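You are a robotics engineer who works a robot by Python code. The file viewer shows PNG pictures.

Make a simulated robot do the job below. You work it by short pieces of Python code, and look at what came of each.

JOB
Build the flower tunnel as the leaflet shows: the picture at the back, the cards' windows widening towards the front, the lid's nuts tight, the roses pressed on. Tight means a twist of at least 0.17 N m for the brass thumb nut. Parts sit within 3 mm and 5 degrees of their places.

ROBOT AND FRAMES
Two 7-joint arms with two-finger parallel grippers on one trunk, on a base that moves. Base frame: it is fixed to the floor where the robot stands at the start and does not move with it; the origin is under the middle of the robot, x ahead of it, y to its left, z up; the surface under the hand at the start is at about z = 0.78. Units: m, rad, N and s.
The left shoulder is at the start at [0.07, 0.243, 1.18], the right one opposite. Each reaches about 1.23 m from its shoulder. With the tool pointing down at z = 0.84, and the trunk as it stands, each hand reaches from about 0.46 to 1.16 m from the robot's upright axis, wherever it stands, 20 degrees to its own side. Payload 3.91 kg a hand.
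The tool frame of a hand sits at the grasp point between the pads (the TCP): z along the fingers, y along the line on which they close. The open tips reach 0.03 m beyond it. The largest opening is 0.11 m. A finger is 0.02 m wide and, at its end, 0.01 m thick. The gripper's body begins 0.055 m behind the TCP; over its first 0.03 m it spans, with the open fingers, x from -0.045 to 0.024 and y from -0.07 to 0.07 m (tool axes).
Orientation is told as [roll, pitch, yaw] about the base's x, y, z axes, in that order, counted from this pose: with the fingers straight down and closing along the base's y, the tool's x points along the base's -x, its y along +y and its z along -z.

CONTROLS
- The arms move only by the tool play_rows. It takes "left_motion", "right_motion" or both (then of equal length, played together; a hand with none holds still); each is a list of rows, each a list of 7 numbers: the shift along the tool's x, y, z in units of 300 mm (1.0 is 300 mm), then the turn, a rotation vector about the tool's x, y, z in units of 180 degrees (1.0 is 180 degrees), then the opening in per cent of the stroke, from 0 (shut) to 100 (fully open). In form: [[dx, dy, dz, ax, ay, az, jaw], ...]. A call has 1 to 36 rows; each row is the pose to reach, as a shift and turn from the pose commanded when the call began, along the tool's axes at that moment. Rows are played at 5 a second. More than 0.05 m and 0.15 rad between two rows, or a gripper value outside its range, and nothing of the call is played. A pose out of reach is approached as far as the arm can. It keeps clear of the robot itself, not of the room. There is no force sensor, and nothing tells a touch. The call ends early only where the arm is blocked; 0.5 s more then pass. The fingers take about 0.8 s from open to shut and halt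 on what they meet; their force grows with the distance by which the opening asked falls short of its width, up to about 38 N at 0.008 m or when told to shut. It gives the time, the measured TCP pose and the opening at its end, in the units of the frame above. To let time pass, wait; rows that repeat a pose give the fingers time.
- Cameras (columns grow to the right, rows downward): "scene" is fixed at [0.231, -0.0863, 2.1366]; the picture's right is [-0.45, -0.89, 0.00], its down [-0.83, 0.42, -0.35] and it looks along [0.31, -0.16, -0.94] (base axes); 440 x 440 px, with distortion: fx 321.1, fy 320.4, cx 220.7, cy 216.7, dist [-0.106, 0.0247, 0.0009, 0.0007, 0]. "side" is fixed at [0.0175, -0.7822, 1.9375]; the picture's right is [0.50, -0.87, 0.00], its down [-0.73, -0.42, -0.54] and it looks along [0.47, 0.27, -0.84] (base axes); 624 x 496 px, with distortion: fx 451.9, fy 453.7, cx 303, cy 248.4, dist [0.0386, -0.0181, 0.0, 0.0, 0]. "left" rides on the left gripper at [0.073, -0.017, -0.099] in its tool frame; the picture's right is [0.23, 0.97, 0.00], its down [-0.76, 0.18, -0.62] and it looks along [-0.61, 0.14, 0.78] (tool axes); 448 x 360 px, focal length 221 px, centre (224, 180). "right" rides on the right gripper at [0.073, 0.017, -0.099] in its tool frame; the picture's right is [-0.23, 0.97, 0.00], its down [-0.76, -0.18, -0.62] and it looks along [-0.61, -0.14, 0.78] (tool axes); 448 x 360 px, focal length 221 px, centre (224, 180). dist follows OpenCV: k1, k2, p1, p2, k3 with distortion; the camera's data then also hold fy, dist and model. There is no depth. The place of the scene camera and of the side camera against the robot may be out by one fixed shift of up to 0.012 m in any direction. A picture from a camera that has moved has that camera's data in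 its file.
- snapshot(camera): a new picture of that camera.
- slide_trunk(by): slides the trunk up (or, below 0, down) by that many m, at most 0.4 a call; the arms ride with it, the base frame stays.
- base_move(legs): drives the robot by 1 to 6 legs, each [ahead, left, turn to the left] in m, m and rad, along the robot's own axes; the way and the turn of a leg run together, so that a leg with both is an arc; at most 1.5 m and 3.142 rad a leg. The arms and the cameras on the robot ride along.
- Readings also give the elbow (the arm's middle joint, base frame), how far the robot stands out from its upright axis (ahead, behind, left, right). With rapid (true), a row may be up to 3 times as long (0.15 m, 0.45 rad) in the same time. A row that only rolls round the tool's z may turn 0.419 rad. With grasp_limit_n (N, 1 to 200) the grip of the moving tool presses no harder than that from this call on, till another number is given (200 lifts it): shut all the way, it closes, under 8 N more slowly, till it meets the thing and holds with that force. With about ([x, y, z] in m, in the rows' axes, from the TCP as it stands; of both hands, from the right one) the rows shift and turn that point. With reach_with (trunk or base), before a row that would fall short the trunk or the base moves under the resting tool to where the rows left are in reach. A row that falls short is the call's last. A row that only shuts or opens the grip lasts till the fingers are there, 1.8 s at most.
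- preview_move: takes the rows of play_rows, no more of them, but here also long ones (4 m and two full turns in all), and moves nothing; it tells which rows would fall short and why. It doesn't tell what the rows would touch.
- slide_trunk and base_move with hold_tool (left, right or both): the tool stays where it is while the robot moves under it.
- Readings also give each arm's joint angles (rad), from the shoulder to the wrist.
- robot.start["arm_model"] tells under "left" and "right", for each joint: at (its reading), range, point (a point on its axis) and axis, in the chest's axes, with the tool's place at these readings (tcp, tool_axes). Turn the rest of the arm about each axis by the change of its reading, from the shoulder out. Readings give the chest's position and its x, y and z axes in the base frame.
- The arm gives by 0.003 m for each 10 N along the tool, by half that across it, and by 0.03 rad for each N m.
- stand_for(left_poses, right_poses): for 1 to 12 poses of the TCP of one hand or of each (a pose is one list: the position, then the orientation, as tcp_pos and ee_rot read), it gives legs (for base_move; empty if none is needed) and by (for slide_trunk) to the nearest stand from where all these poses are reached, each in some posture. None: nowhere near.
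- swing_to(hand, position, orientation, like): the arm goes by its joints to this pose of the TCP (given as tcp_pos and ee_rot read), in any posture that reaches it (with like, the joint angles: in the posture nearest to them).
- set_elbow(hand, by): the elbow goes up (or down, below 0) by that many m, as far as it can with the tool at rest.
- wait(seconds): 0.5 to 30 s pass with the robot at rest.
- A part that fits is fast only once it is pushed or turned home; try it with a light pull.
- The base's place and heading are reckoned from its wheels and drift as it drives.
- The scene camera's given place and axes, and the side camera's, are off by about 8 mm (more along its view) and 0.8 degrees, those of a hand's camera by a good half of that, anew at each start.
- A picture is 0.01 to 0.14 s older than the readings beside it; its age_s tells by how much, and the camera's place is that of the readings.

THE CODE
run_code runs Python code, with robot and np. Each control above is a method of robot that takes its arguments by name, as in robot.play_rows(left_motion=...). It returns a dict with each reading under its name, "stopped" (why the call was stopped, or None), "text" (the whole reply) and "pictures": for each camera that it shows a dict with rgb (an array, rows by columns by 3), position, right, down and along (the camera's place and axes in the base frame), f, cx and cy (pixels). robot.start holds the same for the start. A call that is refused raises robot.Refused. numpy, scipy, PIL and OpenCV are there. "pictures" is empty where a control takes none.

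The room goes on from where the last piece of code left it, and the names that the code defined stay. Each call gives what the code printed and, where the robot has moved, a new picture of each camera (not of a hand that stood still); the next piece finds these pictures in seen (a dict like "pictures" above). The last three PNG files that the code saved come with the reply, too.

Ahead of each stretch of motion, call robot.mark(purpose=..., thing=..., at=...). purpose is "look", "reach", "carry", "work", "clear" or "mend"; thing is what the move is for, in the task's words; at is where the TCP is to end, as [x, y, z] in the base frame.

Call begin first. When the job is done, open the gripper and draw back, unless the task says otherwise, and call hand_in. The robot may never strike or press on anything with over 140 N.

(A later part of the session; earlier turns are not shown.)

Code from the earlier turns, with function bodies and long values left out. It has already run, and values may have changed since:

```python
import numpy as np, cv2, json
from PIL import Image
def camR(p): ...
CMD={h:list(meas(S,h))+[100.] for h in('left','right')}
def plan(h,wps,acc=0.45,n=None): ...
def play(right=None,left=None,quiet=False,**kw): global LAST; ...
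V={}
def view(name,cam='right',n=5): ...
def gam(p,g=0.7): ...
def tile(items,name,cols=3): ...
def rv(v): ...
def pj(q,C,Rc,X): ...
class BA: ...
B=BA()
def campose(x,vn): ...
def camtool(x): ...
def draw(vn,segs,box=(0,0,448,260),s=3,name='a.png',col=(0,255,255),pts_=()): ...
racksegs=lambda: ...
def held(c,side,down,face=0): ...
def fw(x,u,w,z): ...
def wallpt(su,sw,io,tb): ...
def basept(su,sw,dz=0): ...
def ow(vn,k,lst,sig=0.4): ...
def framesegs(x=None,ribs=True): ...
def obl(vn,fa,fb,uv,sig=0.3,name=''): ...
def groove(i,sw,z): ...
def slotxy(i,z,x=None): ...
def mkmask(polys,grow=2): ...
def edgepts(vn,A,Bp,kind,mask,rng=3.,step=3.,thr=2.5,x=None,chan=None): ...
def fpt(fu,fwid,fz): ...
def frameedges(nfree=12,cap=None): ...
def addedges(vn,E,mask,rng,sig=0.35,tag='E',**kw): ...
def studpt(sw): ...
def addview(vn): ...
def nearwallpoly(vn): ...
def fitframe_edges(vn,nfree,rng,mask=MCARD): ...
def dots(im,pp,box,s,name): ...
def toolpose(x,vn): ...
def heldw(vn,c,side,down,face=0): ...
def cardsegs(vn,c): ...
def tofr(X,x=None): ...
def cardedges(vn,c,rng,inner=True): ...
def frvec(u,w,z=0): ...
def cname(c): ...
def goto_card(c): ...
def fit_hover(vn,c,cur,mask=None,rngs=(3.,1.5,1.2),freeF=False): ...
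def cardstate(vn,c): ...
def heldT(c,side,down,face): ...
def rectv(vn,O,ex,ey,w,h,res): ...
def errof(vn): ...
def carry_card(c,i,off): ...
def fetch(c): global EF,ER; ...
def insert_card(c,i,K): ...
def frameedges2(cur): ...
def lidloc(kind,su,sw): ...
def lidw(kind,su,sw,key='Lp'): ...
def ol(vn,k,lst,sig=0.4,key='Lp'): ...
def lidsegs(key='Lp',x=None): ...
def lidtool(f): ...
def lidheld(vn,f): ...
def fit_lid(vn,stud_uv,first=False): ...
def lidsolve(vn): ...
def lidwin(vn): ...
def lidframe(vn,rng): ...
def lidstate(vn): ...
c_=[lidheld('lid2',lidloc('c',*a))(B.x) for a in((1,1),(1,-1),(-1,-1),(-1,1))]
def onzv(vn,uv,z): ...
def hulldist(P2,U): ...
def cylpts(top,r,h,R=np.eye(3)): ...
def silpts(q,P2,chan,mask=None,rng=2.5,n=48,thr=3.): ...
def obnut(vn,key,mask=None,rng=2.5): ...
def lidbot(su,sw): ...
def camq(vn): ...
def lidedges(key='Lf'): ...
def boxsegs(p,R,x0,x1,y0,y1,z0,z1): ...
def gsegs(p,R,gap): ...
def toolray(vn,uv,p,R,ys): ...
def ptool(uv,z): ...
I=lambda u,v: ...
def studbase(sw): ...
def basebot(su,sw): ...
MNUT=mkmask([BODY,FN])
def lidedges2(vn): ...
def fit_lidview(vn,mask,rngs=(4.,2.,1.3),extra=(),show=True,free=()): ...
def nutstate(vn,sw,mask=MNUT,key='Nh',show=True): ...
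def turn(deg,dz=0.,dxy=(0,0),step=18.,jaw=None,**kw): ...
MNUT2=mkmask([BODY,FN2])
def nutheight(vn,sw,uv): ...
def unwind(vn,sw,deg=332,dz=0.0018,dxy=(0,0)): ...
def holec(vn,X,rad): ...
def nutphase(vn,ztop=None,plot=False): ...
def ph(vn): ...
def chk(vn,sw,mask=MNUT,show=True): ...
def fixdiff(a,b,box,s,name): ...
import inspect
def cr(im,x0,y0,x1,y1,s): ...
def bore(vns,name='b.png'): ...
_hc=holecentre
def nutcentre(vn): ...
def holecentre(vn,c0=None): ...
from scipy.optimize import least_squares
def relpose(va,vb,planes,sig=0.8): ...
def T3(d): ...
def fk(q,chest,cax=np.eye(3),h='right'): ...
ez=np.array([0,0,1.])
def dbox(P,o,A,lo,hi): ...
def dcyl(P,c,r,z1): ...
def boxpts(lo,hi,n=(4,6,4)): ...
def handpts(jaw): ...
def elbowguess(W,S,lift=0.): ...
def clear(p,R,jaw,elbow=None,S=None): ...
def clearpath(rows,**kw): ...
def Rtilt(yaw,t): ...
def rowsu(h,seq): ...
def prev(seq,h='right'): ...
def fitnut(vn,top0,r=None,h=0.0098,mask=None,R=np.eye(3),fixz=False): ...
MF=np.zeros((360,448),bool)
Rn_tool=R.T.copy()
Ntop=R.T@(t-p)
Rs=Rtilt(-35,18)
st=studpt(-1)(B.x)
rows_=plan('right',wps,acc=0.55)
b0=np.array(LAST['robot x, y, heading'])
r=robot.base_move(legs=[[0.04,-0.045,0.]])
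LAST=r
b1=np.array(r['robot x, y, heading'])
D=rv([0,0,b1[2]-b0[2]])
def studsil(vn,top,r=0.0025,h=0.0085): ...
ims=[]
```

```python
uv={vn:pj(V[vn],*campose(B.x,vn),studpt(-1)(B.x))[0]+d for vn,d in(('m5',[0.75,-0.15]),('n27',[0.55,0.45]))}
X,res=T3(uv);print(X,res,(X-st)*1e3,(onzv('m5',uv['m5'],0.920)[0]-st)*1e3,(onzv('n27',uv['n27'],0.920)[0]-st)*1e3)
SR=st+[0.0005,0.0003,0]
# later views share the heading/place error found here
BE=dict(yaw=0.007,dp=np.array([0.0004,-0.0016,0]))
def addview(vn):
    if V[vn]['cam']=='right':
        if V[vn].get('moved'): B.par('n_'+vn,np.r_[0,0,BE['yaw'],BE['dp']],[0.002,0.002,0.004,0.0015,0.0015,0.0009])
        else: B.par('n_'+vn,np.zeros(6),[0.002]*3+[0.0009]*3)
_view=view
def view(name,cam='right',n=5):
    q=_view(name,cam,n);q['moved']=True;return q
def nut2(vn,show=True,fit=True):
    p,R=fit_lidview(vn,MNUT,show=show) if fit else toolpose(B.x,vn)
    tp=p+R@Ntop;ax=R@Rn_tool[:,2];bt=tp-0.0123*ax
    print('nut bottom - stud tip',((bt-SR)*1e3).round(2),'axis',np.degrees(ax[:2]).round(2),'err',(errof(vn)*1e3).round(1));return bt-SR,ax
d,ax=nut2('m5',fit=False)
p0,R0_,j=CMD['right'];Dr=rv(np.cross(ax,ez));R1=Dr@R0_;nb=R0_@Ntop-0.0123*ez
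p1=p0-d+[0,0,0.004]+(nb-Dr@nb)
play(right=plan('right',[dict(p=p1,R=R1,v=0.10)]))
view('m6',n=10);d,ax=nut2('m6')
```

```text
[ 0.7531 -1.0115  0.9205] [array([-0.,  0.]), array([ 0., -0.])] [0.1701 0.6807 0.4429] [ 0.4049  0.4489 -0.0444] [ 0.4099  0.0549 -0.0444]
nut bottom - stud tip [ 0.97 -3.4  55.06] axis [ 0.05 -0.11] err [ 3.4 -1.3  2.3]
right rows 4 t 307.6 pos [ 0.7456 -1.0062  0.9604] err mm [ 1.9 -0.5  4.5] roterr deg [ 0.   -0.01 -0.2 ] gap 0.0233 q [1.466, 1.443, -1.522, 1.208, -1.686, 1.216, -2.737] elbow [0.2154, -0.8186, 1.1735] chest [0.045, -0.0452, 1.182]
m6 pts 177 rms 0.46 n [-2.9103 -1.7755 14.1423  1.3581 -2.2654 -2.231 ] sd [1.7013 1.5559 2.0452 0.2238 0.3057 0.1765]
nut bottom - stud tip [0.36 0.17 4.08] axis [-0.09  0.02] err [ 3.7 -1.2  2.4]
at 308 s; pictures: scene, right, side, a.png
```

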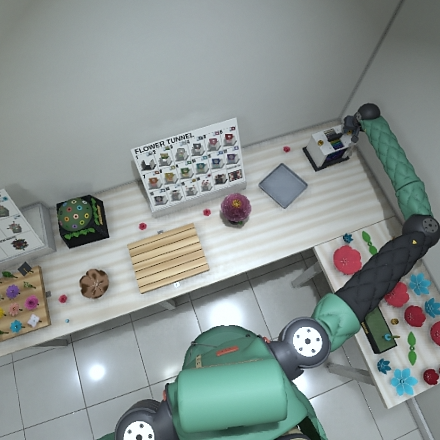

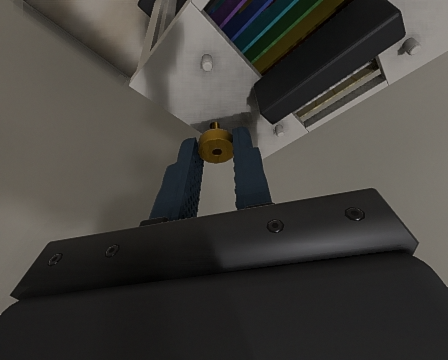

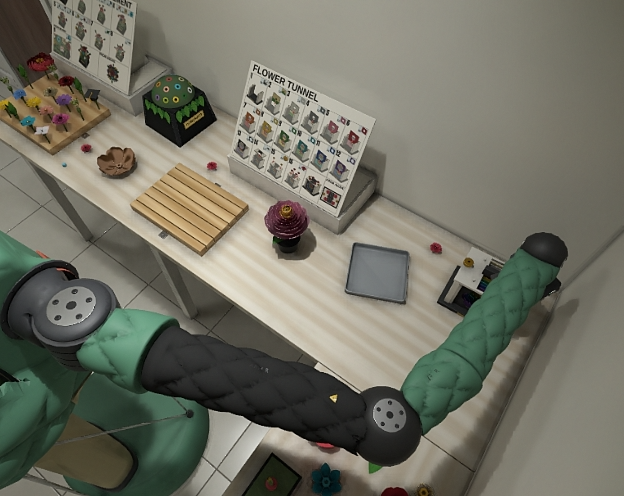

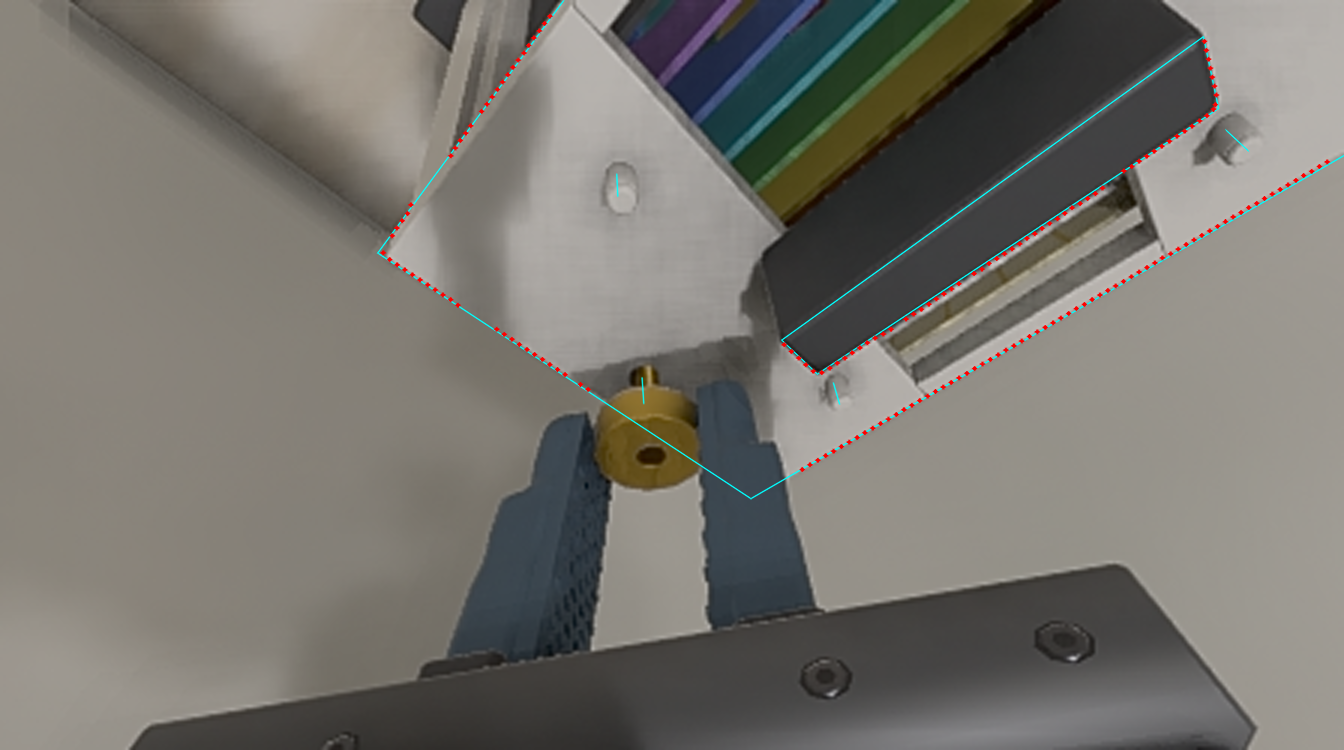

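```python
p0,R0_,j=CMD['right']
play(right=plan('right',[dict(p=p0+[-0.0003,-0.0002,-0.0075],v=0.02)]))
view('m7',n=10);d,ax=nut2('m7')
tile([(V['m6'],216,145,30,9),(V['m7'],216,145,30,9)],'b.png',cols=2)
```

```text
right rows 2 t 308.1 pos [ 0.7458 -1.0066  0.9545] err mm [ 2.4 -0.7  6.1] roterr deg [-0.13 -0.2  -0.14] gap 0.0233 q [1.457, 1.442, -1.524, 1.208, -1.686, 1.206, -2.735] elbow [0.2156, -0.8188, 1.174] chest [0.0447, -0.045, 1.1821]
m7 pts 181 rms 0.35 n [-3.1405 -0.6421 12.7392  1.0465 -1.3147 -1.1028] sd [1.6901 1.5386 2.0671 0.2145 0.3008 0.1708]
nut bottom - stud tip [ 0.72  0.1  -0.33] axis [-0.12  0.04] err [ 4.3 -1.   5.5]
at 308 s; pictures: scene, right, side, a.png, b.png
```

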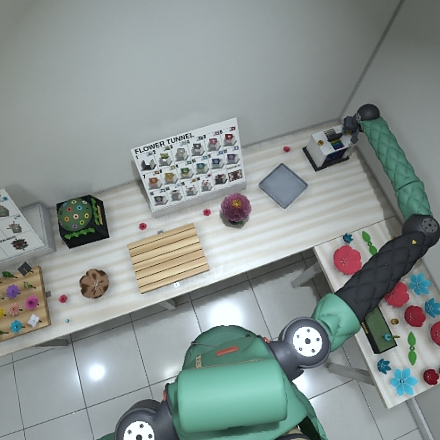

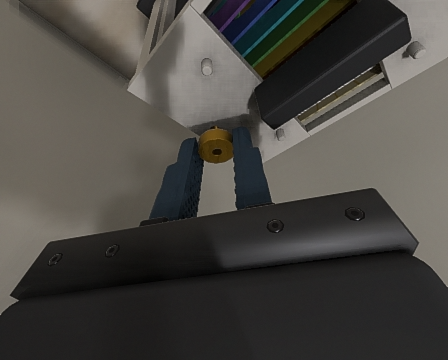

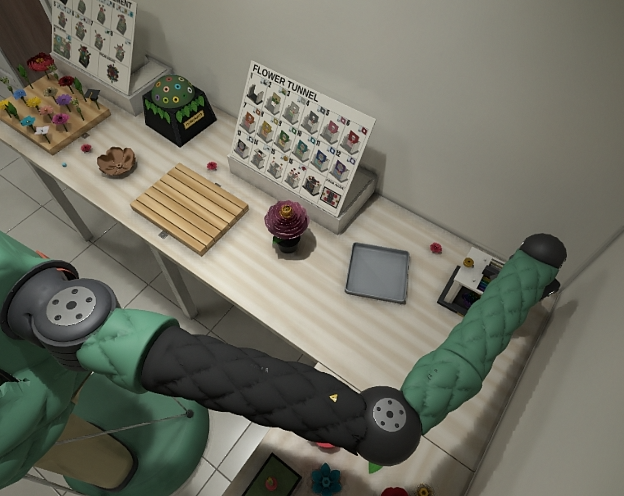

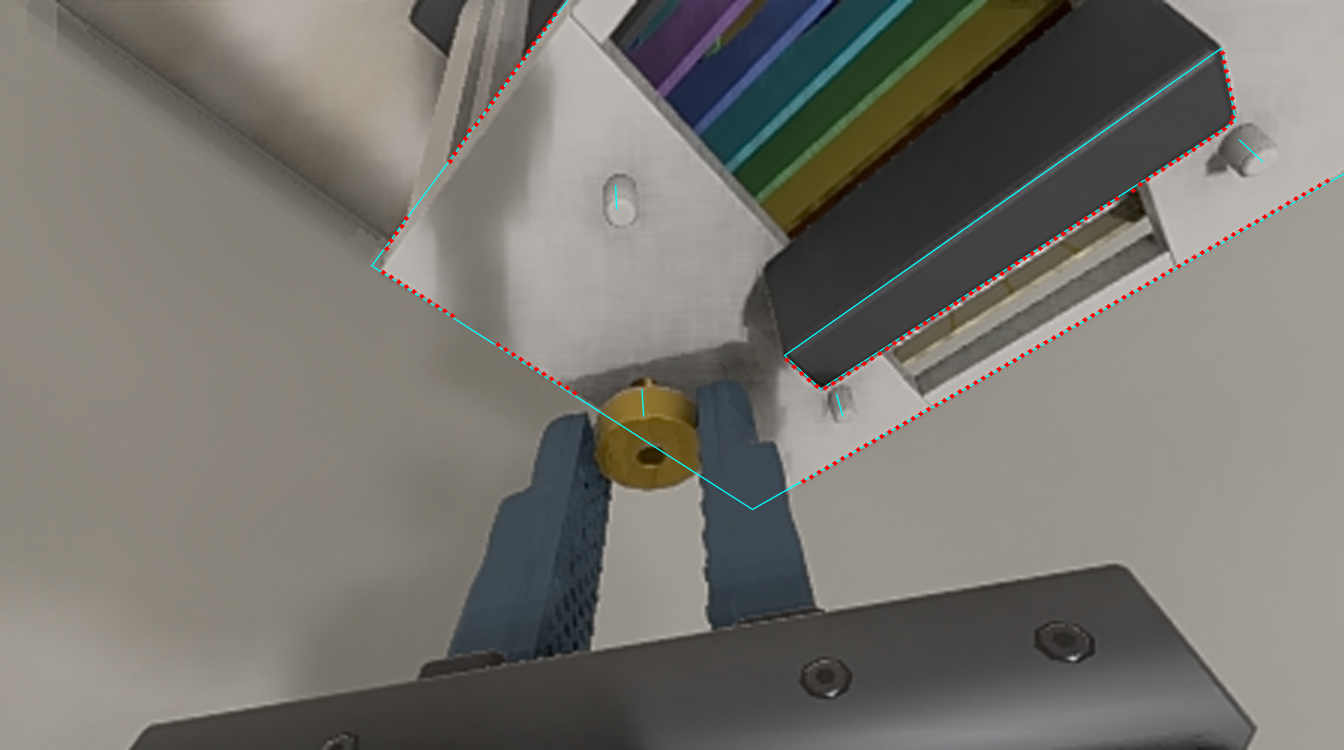

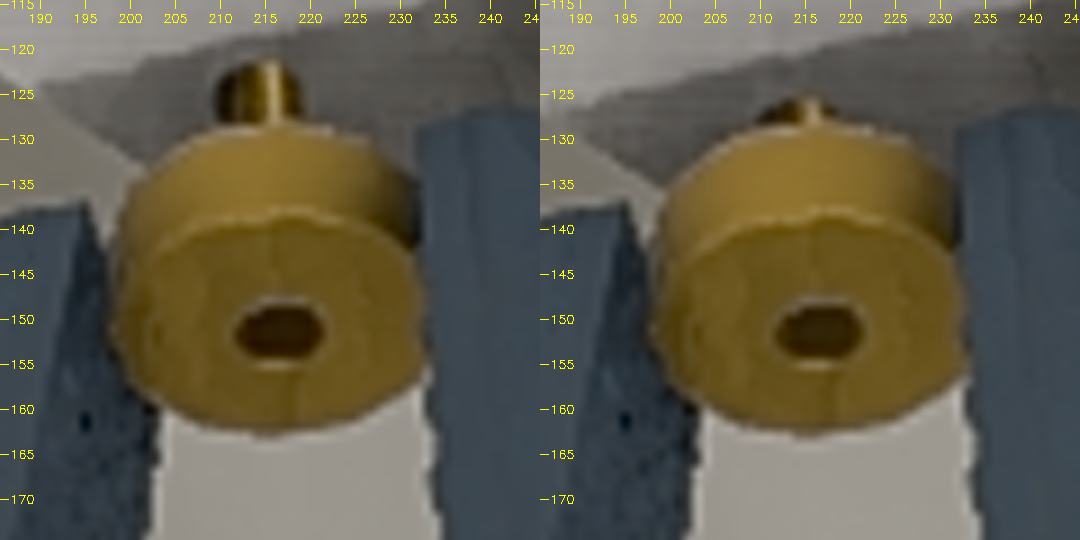

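```python
view('m8',n=12);d,ax=nut2('m8');print(robot.snapshot(camera='right')['right_tcp_pos'])
c_,Rct=camtool(B.x)
def fitnut_tool(vn,top0,Rn,r=None,mask=None,h=0.0098,fixh=True):
    q=V[vn];top=np.array(top0,float);r_=r or 0.0118
    for rng in(2.5,1.5,1.2):
        U=silpts(q,pj(q,c_,Rct,cylpts(top,r_,h,Rn)),(0.5,0.5,-1),mask,rng,90,2.)
        s=least_squares(lambda x:hulldist(pj(q,c_,Rct,cylpts(np.r_[x[:2]*1e-3,top[2]],x[2]*1e-3,h,Rn)),U),np.r_[top[:2],r_]*1e3,loss='soft_l1',f_scale=0.3);top[:2]=s.x[:2]*1e-3;r_=s.x[2]*1e-3
    return (top*1e3).round(2),round(r_*1e3,3),len(U),round(float(np.std(s.fun)),2)
Rv=np.diag([1.,-1,-1]);MF=np.zeros((360,448),bool);MF[135:,:203]=True;MF[:,229:]=True
for vn in['n3','n4','n5','n6','n7','n8']: print(vn,fitnut_tool(vn,ptool(_hc(vn),0.0229),Rv,mask=MF),(ptool(_hc(vn),0.0229)*1e3).round(2))
for vn in['m3','m4','m5','m6','m8']: print(vn,fitnut_tool(vn,Ntop,Rn_tool,mask=MF),(ptool(_hc(vn),Ntop[2])*1e3).round(2))
print('n2',fitnut_tool('n2',ptool(_hc('n2'),0.0229),Rv),'m2',fitnut_tool('m2',Ntop+[0,0,0.0042],Rn_tool))
```

```text
m8 pts 181 rms 0.36 n [-3.1608 -0.6373 12.7417  1.0449 -1.3128 -1.1006] sd [1.6902 1.5386 2.0679 0.2145 0.3009 0.1708]
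nut bottom - stud tip [ 0.72  0.09 -0.33] axis [-0.12  0.04] err [ 4.3 -1.   5.5]
Traceback (most recent call last):
  File "code121", line 1, in <module>
    view('m8',n=12);d,ax=nut2('m8');print(robot.snapshot(camera='right')['right_tcp_pos'])
                                          ~~~~~~~~~~~~~~~~~~~~~~~~~~~~~~^^^^^^^^^^^^^^^^^
KeyError: 'right_tcp_pos'
at 308 s; pictures: a.png
```

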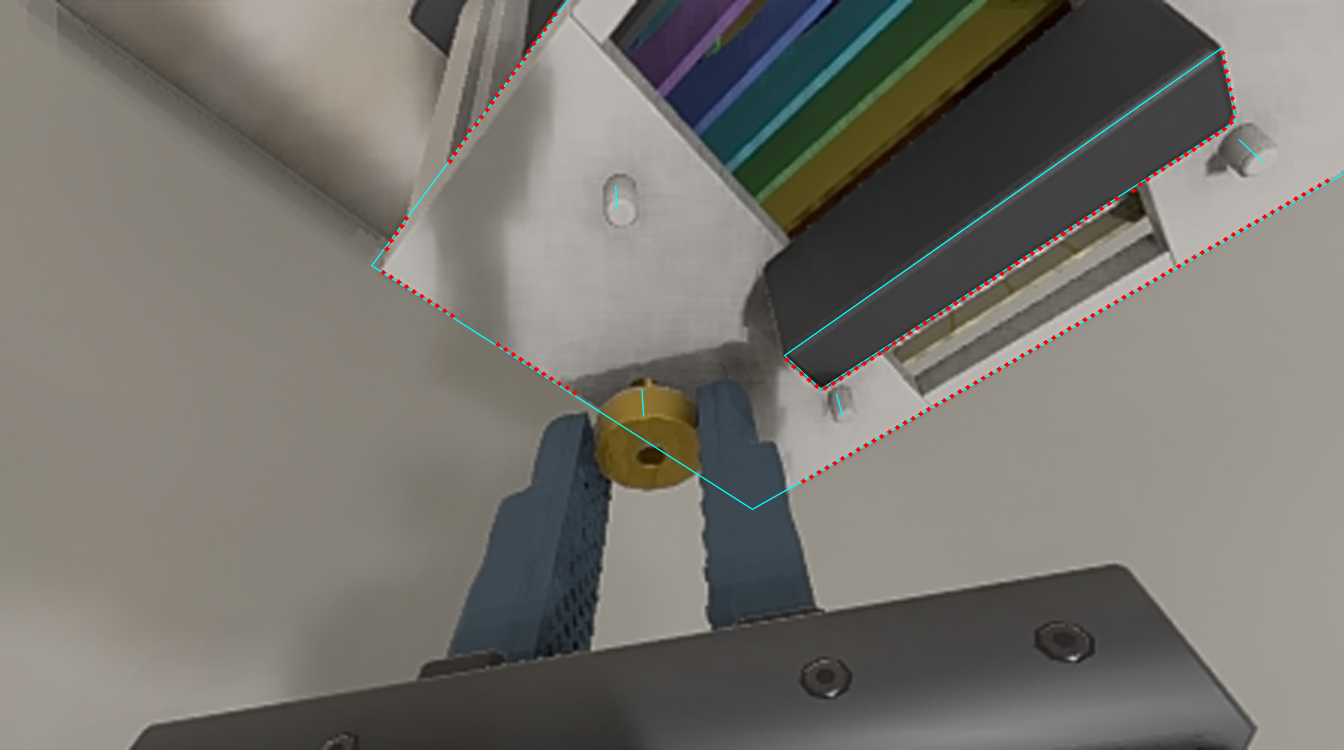

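```python
c_,Rct=camtool(B.x)
def fitnut_tool(vn,top0,Rn,r=None,mask=None,h=0.0098,fixh=True):
    q=V[vn];top=np.array(top0,float);r_=r or 0.0118
    for rng in(2.5,1.5,1.2):
        U=silpts(q,pj(q,c_,Rct,cylpts(top,r_,h,Rn)),(0.5,0.5,-1),mask,rng,90,2.)
        s=least_squares(lambda x:hulldist(pj(q,c_,Rct,cylpts(np.r_[x[:2]*1e-3,top[2]],x[2]*1e-3,h,Rn)),U),np.r_[top[:2],r_]*1e3,loss='soft_l1',f_scale=0.3);top[:2]=s.x[:2]*1e-3;r_=s.x[2]*1e-3
    return (top*1e3).round(2),round(r_*1e3,3),len(U),round(float(np.std(s.fun)),2)
Rv=np.diag([1.,-1,-1]);MF=np.zeros((360,448),bool);MF[135:,:203]=True;MF[:,229:]=True
for vn in['n3','n4','n5','n6','n7','n8']: print(vn,fitnut_tool(vn,ptool(_hc(vn),0.0229),Rv,mask=MF),(ptool(_hc(vn),0.0229)*1e3).round(2))
for vn in['m3','m4','m5','m6','m8']: print(vn,fitnut_tool(vn,Ntop,Rn_tool,mask=MF),(ptool(_hc(vn),Ntop[2])*1e3).round(2))
print('n2',fitnut_tool('n2',ptool(_hc('n2'),0.0229),Rv),'m2',fitnut_tool('m2',Ntop+[0,0,0.0042],Rn_tool))
for vn in ['n3','n4','n5','n6','n7','n8']:
    p,R=toolpose(B.x,vn);print(vn,'stud tip in tool',(R.T@(studpt(1)(B.x)-p)*1e3).round(2))
ims=[]
for vn,tp,Rn in(('n4',ptool(_hc('n4'),0.0229),Rv),('m6',Ntop,Rn_tool),('m8',Ntop,Rn_tool)):
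    q=V[vn];s=10;h=24;u,v=216,145;M=np.array([[s,0,-(u-h)*s+(s-1)/2],[0,s,-(v-h)*s+(s-1)/2]],float)
    im=cv2.warpAffine(gam(q),M,(2*h*s,2*h*s),flags=cv2.INTER_CUBIC)
    C,Rc=campose(B.x,vn);S_=SR if vn[0]=='m' else studpt(1)(B.x)
    for P2,col in((pj(q,c_,Rct,cylpts(tp,0.0117,0.0098,Rn)),(0,255,255)),(pj(q,c_,Rct,cylpts(tp,0.003,0.0123,Rn)),(0,255,0)),(pj(q,C,Rc,cylpts(S_,0.0028,0.0089)),(255,0,255))):
        k=len(P2)//2
        for part in(P2[:k],P2[k:]): cv2.polylines(im,[(np.c_[part,np.ones(k)]@M.T).astype(np.int32)],True,col,1)
    ims.append(im)
Image.fromarray(np.hstack(ims)).save('b.png')
```

```text
n3 (array([ 0.37, -0.47, 22.9 ]), np.float64(11.793), 45, 0.19) [-0.2   0.03 22.9 ]
n4 (array([ 0.34, -0.42, 22.9 ]), np.float64(11.867), 44, 0.14) [ 0.64 -0.02 22.9 ]
n5 (array([ 0.05, -0.42, 22.9 ]), np.float64(11.868), 43, 0.14) [ 0.5  -0.25 22.9 ]
n6 (array([ 0.1 , -0.37, 22.9 ]), np.float64(11.891), 43, 0.12) [ 0.33 -0.35 22.9 ]
n7 (array([ 0.3 , -0.33, 22.9 ]), np.float64(11.701), 45, 0.17) [ 0.36 -0.32 22.9 ]
n8 (array([ 0.1 , -0.52, 22.9 ]), np.float64(11.854), 44, 0.14) [ 0.35 -0.35 22.9 ]
m3 (array([-0.69, -0.37, 23.33]), np.float64(11.52), 45, 0.14) [-0.43 -0.3  23.33]
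m4 (array([-0.53, -0.36, 23.33]), np.float64(11.306), 45, 0.15) [-0.37 -0.28 23.33]
m5 (array([-0.55, -0.41, 23.33]), np.float64(11.283), 45, 0.15) [-0.38 -0.28 23.33]
m6 (array([-0.55, -0.34, 23.33]), np.float64(11.305), 45, 0.22) [-0.38 -0.31 23.33]
m8 (array([-0.53, -0.35, 23.33]), np.float64(11.332), 45, 0.18) [-0.38 -0.33 23.33]
n2 (array([ 0.17,  0.95, 22.9 ]), np.float64(11.907), 84, 0.29) m2 (array([-1.48, -0.9 , 27.53]), np.float64(11.685), 89, 0.31)
n3 stud tip in tool [-0.19 -0.53 60.48]
n4 stud tip in tool [ 1.02 -0.77 34.94]
n5 stud tip in tool [ 1.21 -0.21 29.36]
n6 stud tip in tool [ 0.84  0.04 29.46]
n7 stud tip in tool [ 0.83  0.13 28.92]
n8 stud tip in tool [ 1.99  0.14 28.04]
at 308 s; pictures: b.png
```

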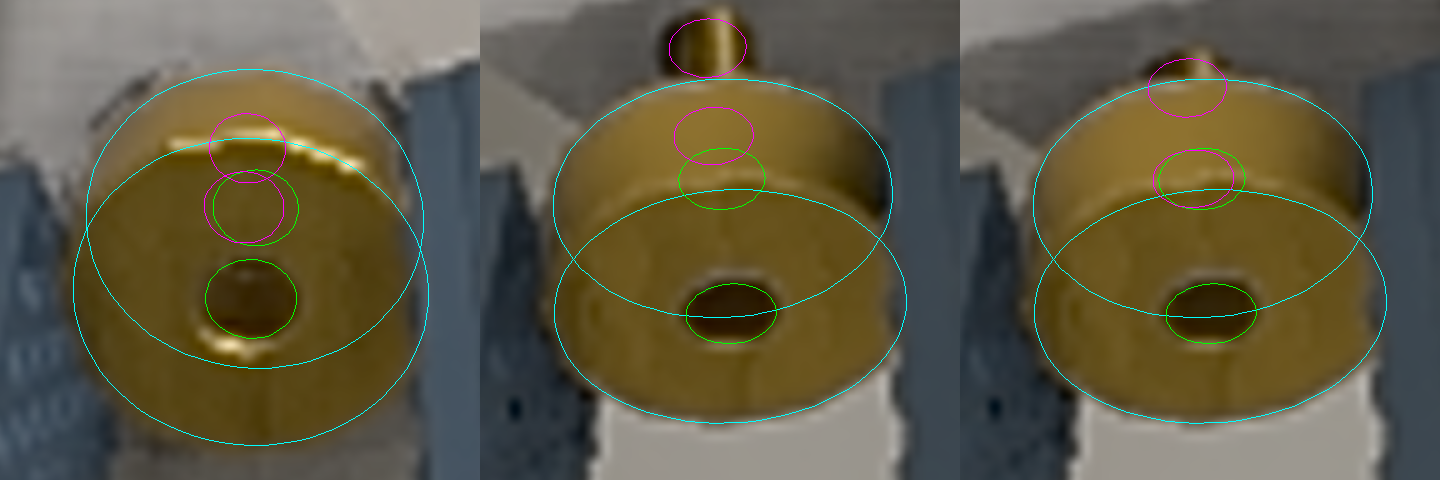

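```python
print(B.x['Ld'],B.x['stud'],B.x['m_right'])
# lid-frame model for picking
Lf=B.x['Lf'].copy()
def L2W(P): return np.array([Lf[0],Lf[1],Lf[3]])+np.atleast_2d(P)@rv([0,0,Lf[2]]).T
def W2L(X): return (np.atleast_2d(X)-[Lf[0],Lf[1],Lf[3]])@rv([0,0,Lf[2]])
for vn,uv in(('n27',(62/3,180/3)),('n27',(369/3,157/3)),('n27',(90/3,210/3)),('n27',(373/3,189/3)),('m4',(609/3,197/3)),('m4',(775/3,12/3)),('m4',(836/3,401/3)),('m4',(978/3,307/3))): print(vn,(W2L(onzv(vn,uv,0.9111))*1e3).round(1))
tile([(V['m4'],366,24,32,10),(V['m5'],206,16,16,20)],'a.png',cols=2)
Image.fromarray(cr(gam(V['m8']),110,0,448,180,4)).save('b.png')
```

```text
[0.0597 0.0857 0.0739 0.0059 0.0328 0.0275 0.0369 0.0419 0.0076] [0.0738 0.92  ] [ 0.0022  0.0069 -0.0069  0.0054  0.0013 -0.004 ]
n27 [[-58.5 -28.   -0. ]]
n27 [[-57.8  29.   -0. ]]
n27 [[-53.3 -26.   -0. ]]
n27 [[-52.8  27.8  -0. ]]
m4 [[-57.3 -27.7  -0. ]]
m4 [[-58.4  28.2  -0. ]]
m4 [[ 54.4 -27.2  -0. ]]
m4 [[52.8 27.7 -0. ]]
at 308 s; pictures: a.png, b.png
```

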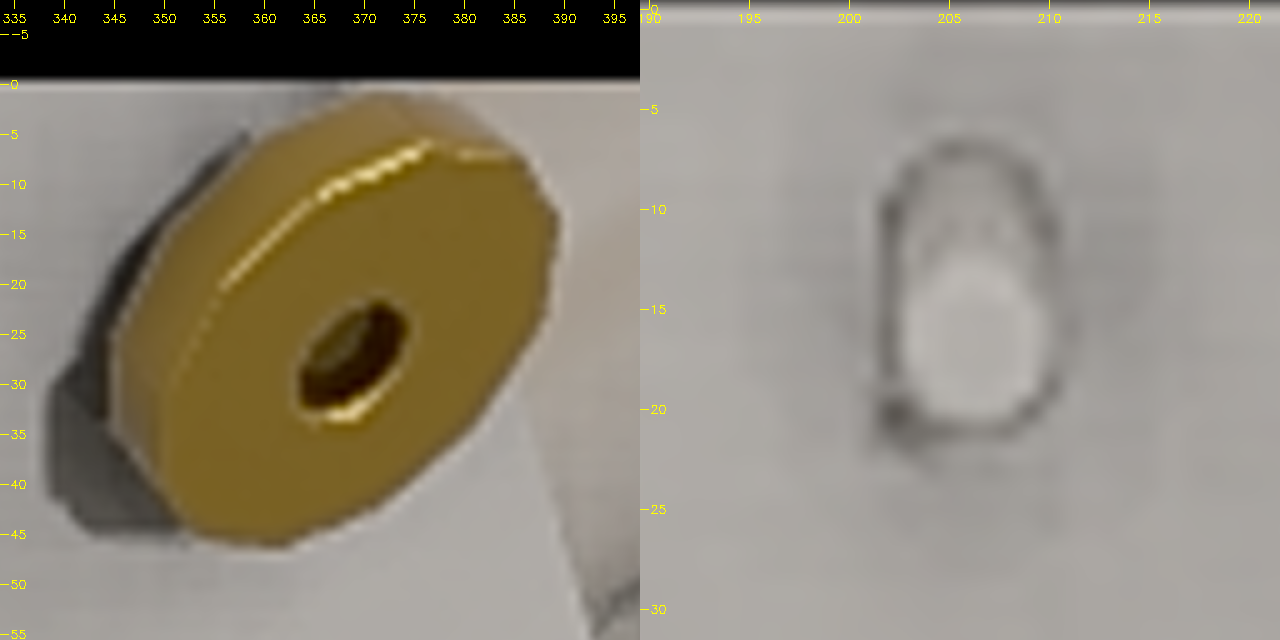

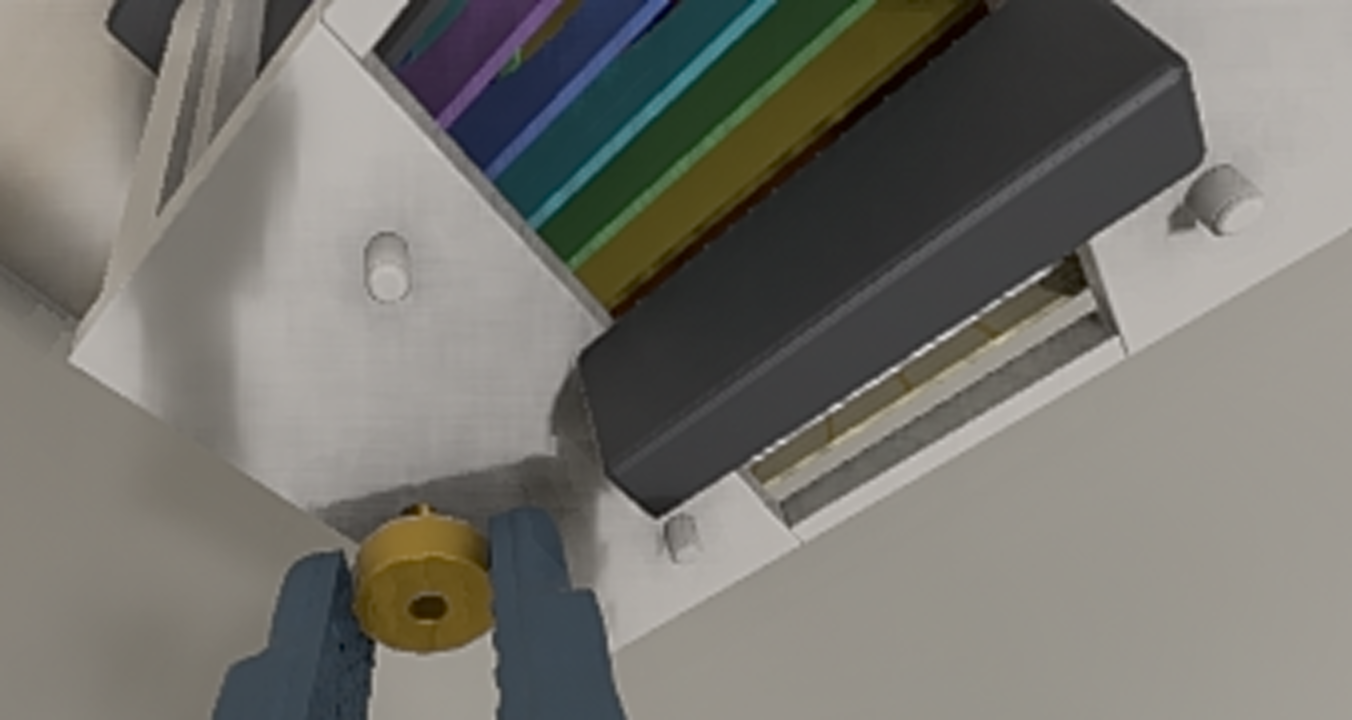

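```python
LP={}
for su,a in((-1,'f'),(1,'b')):
    for sw,b in((1,'l'),(-1,'r')):
        LP['p'+a+b]=[su*0.0369,sw*0.0419,0.0076];LP['c'+a+b]=[su*0.0597,sw*0.0857,0];LP['s'+a+b]=[su*0.0597,sw*0.028,0];LP['w'+a+b]=[su*0.0535,sw*0.028,0]
LP['nut']=[0.0005,0.0742,0.0123];LP['stud']=[0.0008,-0.0731,0.009]
def visible(vn,uv):
    u,v=uv
    if not(4<u<444 and 4<v<250): return False
    return not MNUT2[int(v),int(u)] if vn in('n28','n33','n36','n25') else not MNUT[int(v),int(u)]
def picktiles(items,name,cols=8,h=7,s=13):
    ims=[]
    for vn,k,uv in items:
        M=np.array([[s,0,-(uv[0]-h)*s],[0,s,-(uv[1]-h)*s]],float)
        c=cv2.warpAffine(V[vn]['f32'].astype(np.float32),M,(2*h*s,2*h*s),flags=cv2.INTER_CUBIC)
        lo,hi=np.percentile(c,[1,99.5]);lo=min(lo,hi-25);c=np.clip((c-lo)/(hi-lo)*225+15,0,255).astype(np.uint8)
        for t in range(-h+1,h):
            L=6 if t else 22
            for (x0,y0,x1,y1) in[((h+t)*s,0,(h+t)*s,L),((h+t)*s,2*h*s-L,(h+t)*s,2*h*s),(0,(h+t)*s,L,(h+t)*s),(2*h*s-L,(h+t)*s,2*h*s,(h+t)*s)]: cv2.line(c,(x0,y0),(x1,y1),(0,255,255),1)
        cv2.circle(c,(h*s,h*s),2,(255,0,0),-1);cv2.putText(c,vn+' '+k,(8,22),0,0.5,(255,0,255),1,cv2.LINE_AA);ims.append(c)
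    while len(ims)%cols: ims.append(np.zeros_like(ims[0]))
    Image.fromarray(np.vstack([np.hstack(ims[i:i+cols]) for i in range(0,len(ims),cols)])).save(name)
IT=[]
for vn in['m4','m5','m6','m8','n27','n28','n33','n36']:
    C,Rc=campose(B.x,vn)
    for k,P in LP.items():
        X=L2W(P)
        if (X[0]-C)@Rc[2]<0.02: continue
        uv=pj(V[vn],C,Rc,X)[0]
        if visible(vn,uv): IT.append((vn,k,uv))
print(len(IT),[(i,a,b) for i,(a,b,c) in enumerate(IT)])
picktiles(IT[:32],'a.png');picktiles(IT[32:],'b.png')
```

```text
77 [(0, 'm4', 'pfl'), (1, 'm4', 'wfl'), (2, 'm4', 'pfr'), (3, 'm4', 'cfr'), (4, 'm4', 'sfr'), (5, 'm4', 'wfr'), (6, 'm4', 'pbl'), (7, 'm4', 'cbl'), (8, 'm4', 'sbl'), (9, 'm4', 'wbl'), (10, 'm4', 'pbr'), (11, 'm4', 'sbr'), (12, 'm4', 'wbr'), (13, 'm4', 'nut'), (14, 'm5', 'pfr'), (15, 'm5', 'cfr'), (16, 'm5', 'pbl'), (17, 'm5', 'sbl'), (18, 'm5', 'wbl'), (19, 'm5', 'pbr'), (20, 'm5', 'sbr'), (21, 'm5', 'wbr'), (22, 'm5', 'stud'), (23, 'm6', 'pfr'), (24, 'm6', 'cfr'), (25, 'm6', 'wfr'), (26, 'm6', 'pbl'), (27, 'm6', 'sbl'), (28, 'm6', 'wbl'), (29, 'm6', 'pbr'), (30, 'm6', 'sbr'), (31, 'm6', 'wbr'), (32, 'm8', 'pfr'), (33, 'm8', 'cfr'), (34, 'm8', 'wfr'), (35, 'm8', 'pbl'), (36, 'm8', 'sbl'), (37, 'm8', 'wbl'), (38, 'm8', 'pbr'), (39, 'm8', 'sbr'), (40, 'm8', 'wbr'), (41, 'n27', 'pfl'), (42, 'n27', 'cfl'), (43, 'n27', 'sfl'), (44, 'n27', 'wfl'), (45, 'n27', 'pfr'), (46, 'n27', 'sfr'), (47, 'n27', 'wfr'), (48, 'n27', 'pbr'), (49, 'n27', 'cbr'), (50, 'n27', 'sbr'), (51, 'n27', 'wbr'), (52, 'n27', 'stud'), (53, 'n28', 'pfl'), (54, 'n28', 'cfl'), (55, 'n28', 'sfl'), (56, 'n28', 'wfl'), (57, 'n28', 'pbl'), (58, 'n28', 'cbl'), (59, 'n28', 'sbl'), (60, 'n28', 'wbl'), (61, 'n33', 'pfl'), (62, 'n33', 'cfl'), (63, 'n33', 'sfl'), (64, 'n33', 'wfl'), (65, 'n33',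 'pbl'), (66, 'n33', 'cbl'), (67, 'n33', 'sbl'), (68, 'n33', 'wbl'), (69, 'n36', 'pfl'), (70, 'n36', 'cfl'), (71, 'n36', 'wfl'), (72, 'n36', 'pbl'), (73, 'n36', 'sbl'), (74, 'n36', 'wbl'), (75, 'n36', 'sbr'), (76, 'n36', 'wbr')]
at 308 s; pictures: a.png, b.png
```

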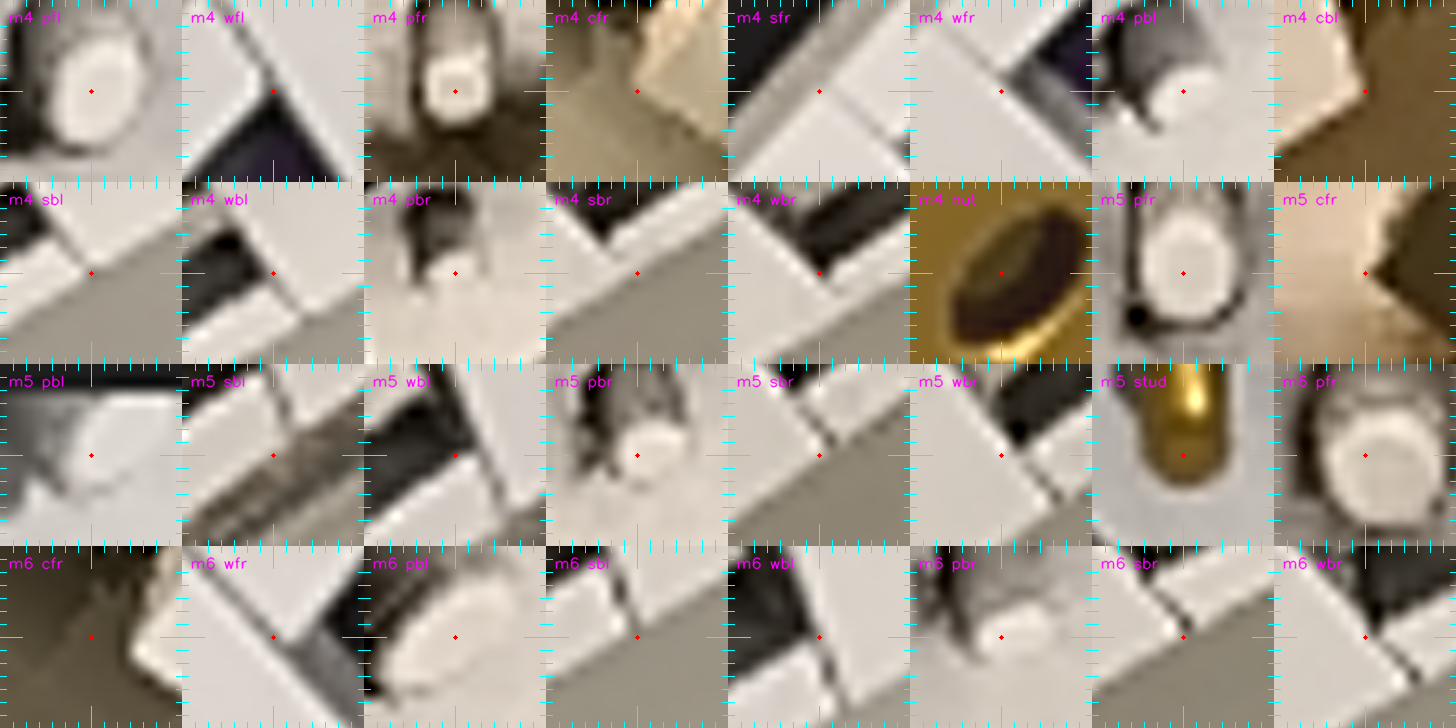

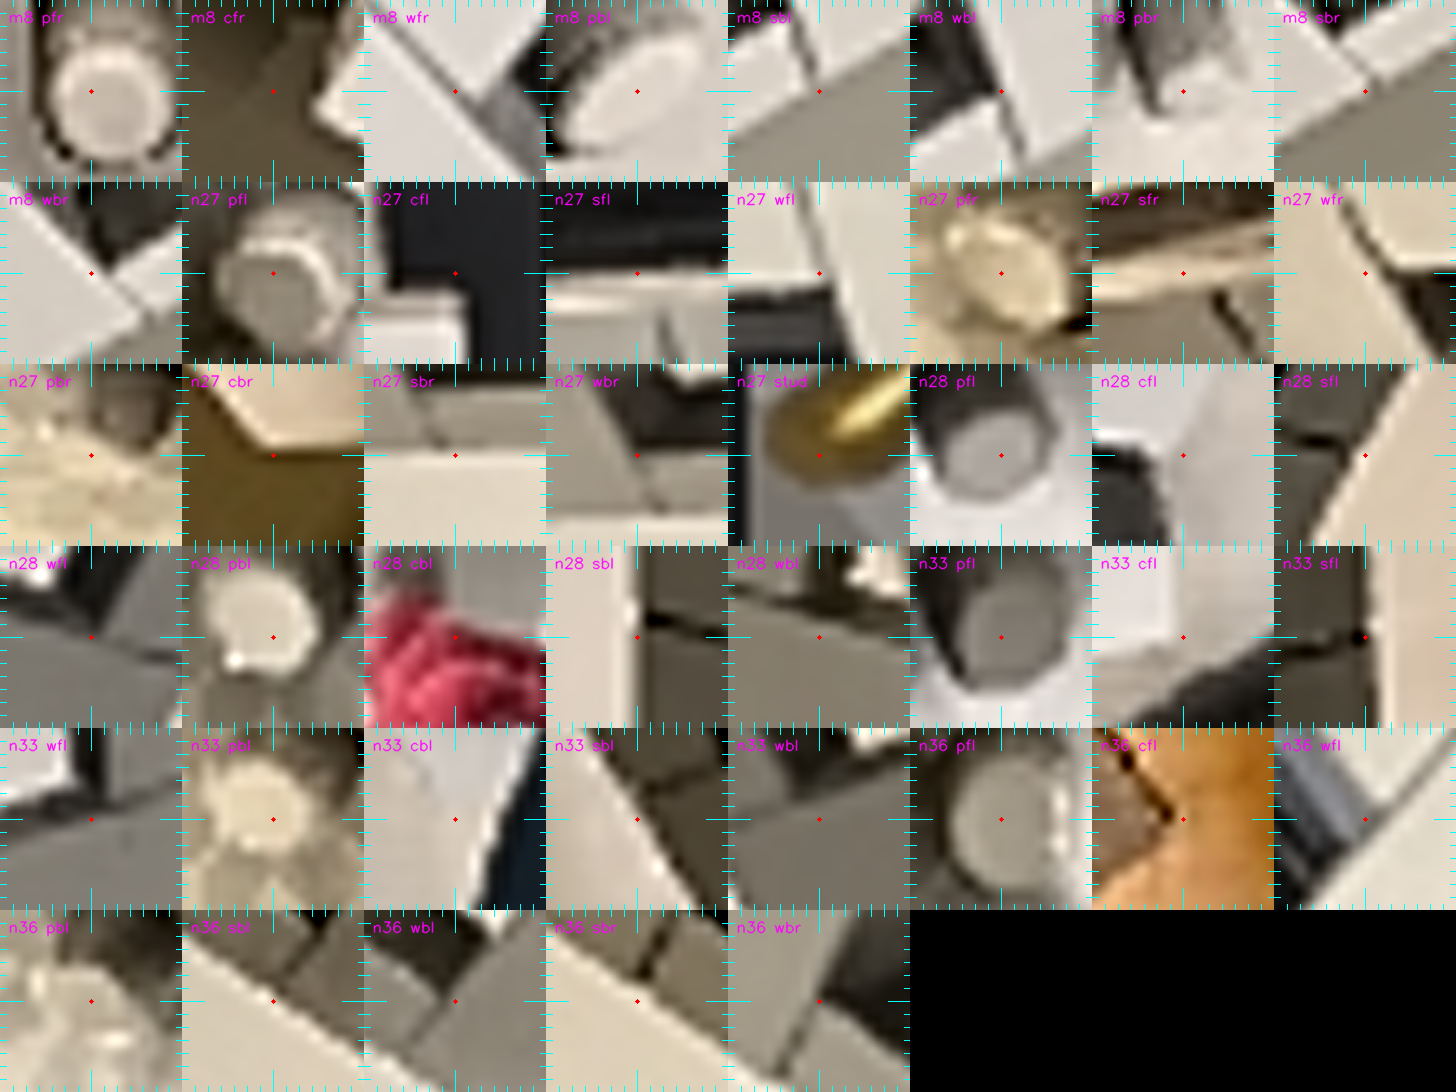

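```python
OFF={0:(6,2),1:(1,-5),2:(2,-1),3:(-3,-3),4:(-1,-5),5:(0,-11),6:(2,7),7:(2,5),8:(-3,-1),9:(-6,0),10:(-3,2),11:(-5,-1),12:(4,6),13:(18,3),14:(5,-7),15:(6,-1),17:(19,-23),18:(23,-5),19:(16,-5),20:(15,-8),21:(19,-8),22:(2,-3),23:(19,11),24:(39,20),25:(19,8),26:(-3,-1),27:(-3,-5),28:(-4,3),29:(11,-5),30:(6,-5),31:(12,-1),32:(20,10),33:(41,22),34:(22,12),35:(-3,1),36:(-3,-5),37:(-3,5),38:(13,-3),39:(12,-6),40:(17,3),41:(-4,22),42:(11,43),43:(25,39),44:(14,16),45:(11,6),46:(33,17),47:(27,-1),49:(-11,-4),50:(-11,-4),51:(-4,-4),52:(1,-3),53:(-9,-2),55:(-13,-9),56:(11,5),57:(-9,-12),58:(-8,-15),59:(3,-20),60:(-13,-25),61:(9,-1),62:(-5,8),63:(7,-1),64:(17,-7),65:(-11,-9),67:(-2,-19),68:(-24,-17),69:(2,11),70:(-5,-1),71:(16,-5),73:(2,-8),74:(-5,-3),75:(4,-18),76:(-1,-5)}
PK=[(IT[i][0],IT[i][1],IT[i][2]+np.array(o)/13.) for i,o in OFF.items()]
PK+=[('n27','nut',np.array([216.78,154.26])),('n36','nut',_hc('n36')),('n28','nut',np.array([214.6,153.0]))]
def lidpts(d):
    o={}
    for su,a in((-1,'f'),(1,'b')):
        for sw,b in((1,'l'),(-1,'r')):
            o['p'+a+b]=np.array([su*d[0],sw*d[1],d[2]]);o['c'+a+b]=np.array([su*d[3],sw*d[4],0]);o['s'+a+b]=np.array([su*d[3],sw*d[6],0]);o['w'+a+b]=np.array([su*d[5],sw*d[6],0])
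    o['nut']=d[7:10];o['stud']=d[10:13];return o
def rawpose(vn):
    q=V[vn];m=B.x['m_right'];Rc=camR(q);return q['position']+Rc.T@m[3:],rv(m[:3])@Rc
def BA(PK,show=True,ffree=True):
    vs=sorted({a for a,b,c in PK});raw={v:rawpose(v) for v in vs}
    d0=np.array([36.9,41.9,7.6,59.7,85.7,53.5,28,0.5,74.2,12.3,0.8,-73.1,9.])
    def unpack(x):
        d=x[:13]*1e-3;L=x[13:17];be=x[17:20];f=x[20];poses={}
        for i,v in enumerate(vs):
            n=x[21+6*i:27+6*i];C,Rc=raw[v];C=C+n[3:]*1e-3;Rc=Rc@rv(n[:3]*1e-3).T
            if v[0]=='m' and v not in('m1','m2','m3','m4') or v[0] not in 'mn':
                D=rv([0,0,be[2]*1e-3]);C=D@(C-[0.75,-1.0,0])+[0.75,-1.0,0]+np.r_[be[:2]*1e-3,0];Rc=Rc@D.T
            poses[v]=(C,Rc)
        return d,np.array([Lf[0]+L[0]*1e-3,Lf[1]+L[1]*1e-3,Lf[2]+L[2]*1e-3,Lf[3]+L[3]*1e-3]),be,f,poses
    def res(x):
        d,L,be,f,poses=unpack(x);o=lidpts(d);Rl=rv([0,0,L[2]]);r=[]
        for v,k,uv in PK:
            C,Rc=poses[v];Y=Rc@(np.array([L[0],L[1],L[3]])+Rl@o[k]-C);r+=list((np.array([f*Y[0]/Y[2]+224,f*Y[1]/Y[2]+180])-uv)/0.3)
        r+=list(x[21:]/np.tile([2,2,2,1,1,0.9],len(vs)))+list(x[13:17]/[2,2,10,1])+list(x[17:20]/[4,4,15])+[(x[20]-221.3)/(1 if ffree else 0.01)]
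        return np.array(r)
    s=least_squares(res,np.r_[d0,np.zeros(7),221.3,np.zeros(6*len(vs))],loss='soft_l1',f_scale=2.)
    sd=np.sqrt(np.diag(np.linalg.inv(s.jac.T@s.jac)));d,L,be,f,poses=unpack(s.x);r=s.fun[:2*len(PK)].reshape(-1,2)*0.3
    if show:
        print('dims',(d*1e3).round(2),'\nsd',sd[:13].round(2),'\nL',L,'be',be.round(2),sd[17:20].round(2),'f',round(f,2),'rms',np.sqrt((r**2).mean()).round(3))
        print([(v,k,e.round(1)) for (v,k,_),e in zip(PK,r) if np.abs(e).max()>0.6])
    return d,L,be,f,poses
dL,LL,be,fL,PO=BA(PK)
def tp_of(C,Rc): R=Rc.T@Rct;return C-R@c_,R
LW_=lambda P:np.array([LL[0],LL[1],LL[3]])+rv([0,0,LL[2]])@P
for vn in['m5','m6','m8']:
    p,R=tp_of(*PO[vn]);ax=R@Rn_tool[:,2];bt=p+R@Ntop-dL[9]*ax;print(vn,((bt-LW_(dL[10:13]))*1e3).round(2),'err',((p-V[vn]['cmd'][0])*1e3).round(2))
```

```text
dims [ 37.09  42.15   7.92  59.77  86.35  54.15  28.07   0.6   74.9   13.08   0.87 -73.97   8.87] 
sd [0.22 0.24 0.12 0.34 0.49 0.31 0.16 0.17 0.43 0.32 0.31 0.64 0.54] 
L [ 0.7575 -0.9388 -0.0814  0.9107] be [-0.36 -1.04 -0.36] [0.79 0.82 1.92] f 221.49 rms 0.246
[('n27', 'pfl', array([1., 0.])), ('n28', 'wfl', array([-0.7, -0.6])), ('n36', 'cfl', array([-0.1,  0.9]))]
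m5 [ 0.64 -3.37 54.68] err [ 2.05 -1.93  2.27]
m6 [-1.47  1.25  5.17] err [ 0.94 -0.79  3.84]
m8 [-1.18  1.13  0.53] err [ 1.48 -0.73  6.69]
at 308 s; pictures: none, as the robot has not moved
```

```python
def pjL(pose,X,f=None):
    Y=(np.atleast_2d(X)-pose[0])@pose[1].T;return (f or fL)*Y[:,:2]/Y[:,2:]+[224,180]
ims=[]
for vn,(u,v) in(('m5',(214,84)),('m6',(216,135)),('m8',(216,135))):
    q=V[vn];s=14;h=17;M=np.array([[s,0,-(u-h)*s+(s-1)/2],[0,s,-(v-h)*s+(s-1)/2]],float)
    im=cv2.warpAffine(gam(q),M,(2*h*s,2*h*s),flags=cv2.INTER_CUBIC)
    for P2,col in((pj(q,c_,Rct,cylpts(Ntop,0.003,dL[9],Rn_tool)),(0,255,0)),(pjL(PO[vn],cylpts(LW_(dL[10:13]),0.0025,dL[12])),(255,0,255))):
        k=len(P2)//2
        for part in(P2[:k],P2[k:]): cv2.polylines(im,[(np.c_[part,np.ones(k)]@M.T).astype(np.int32)],True,col,1)
    ims.append(im)
Image.fromarray(np.hstack(ims)).save('b.png')
```

```text
at 308 s; pictures: b.png
```

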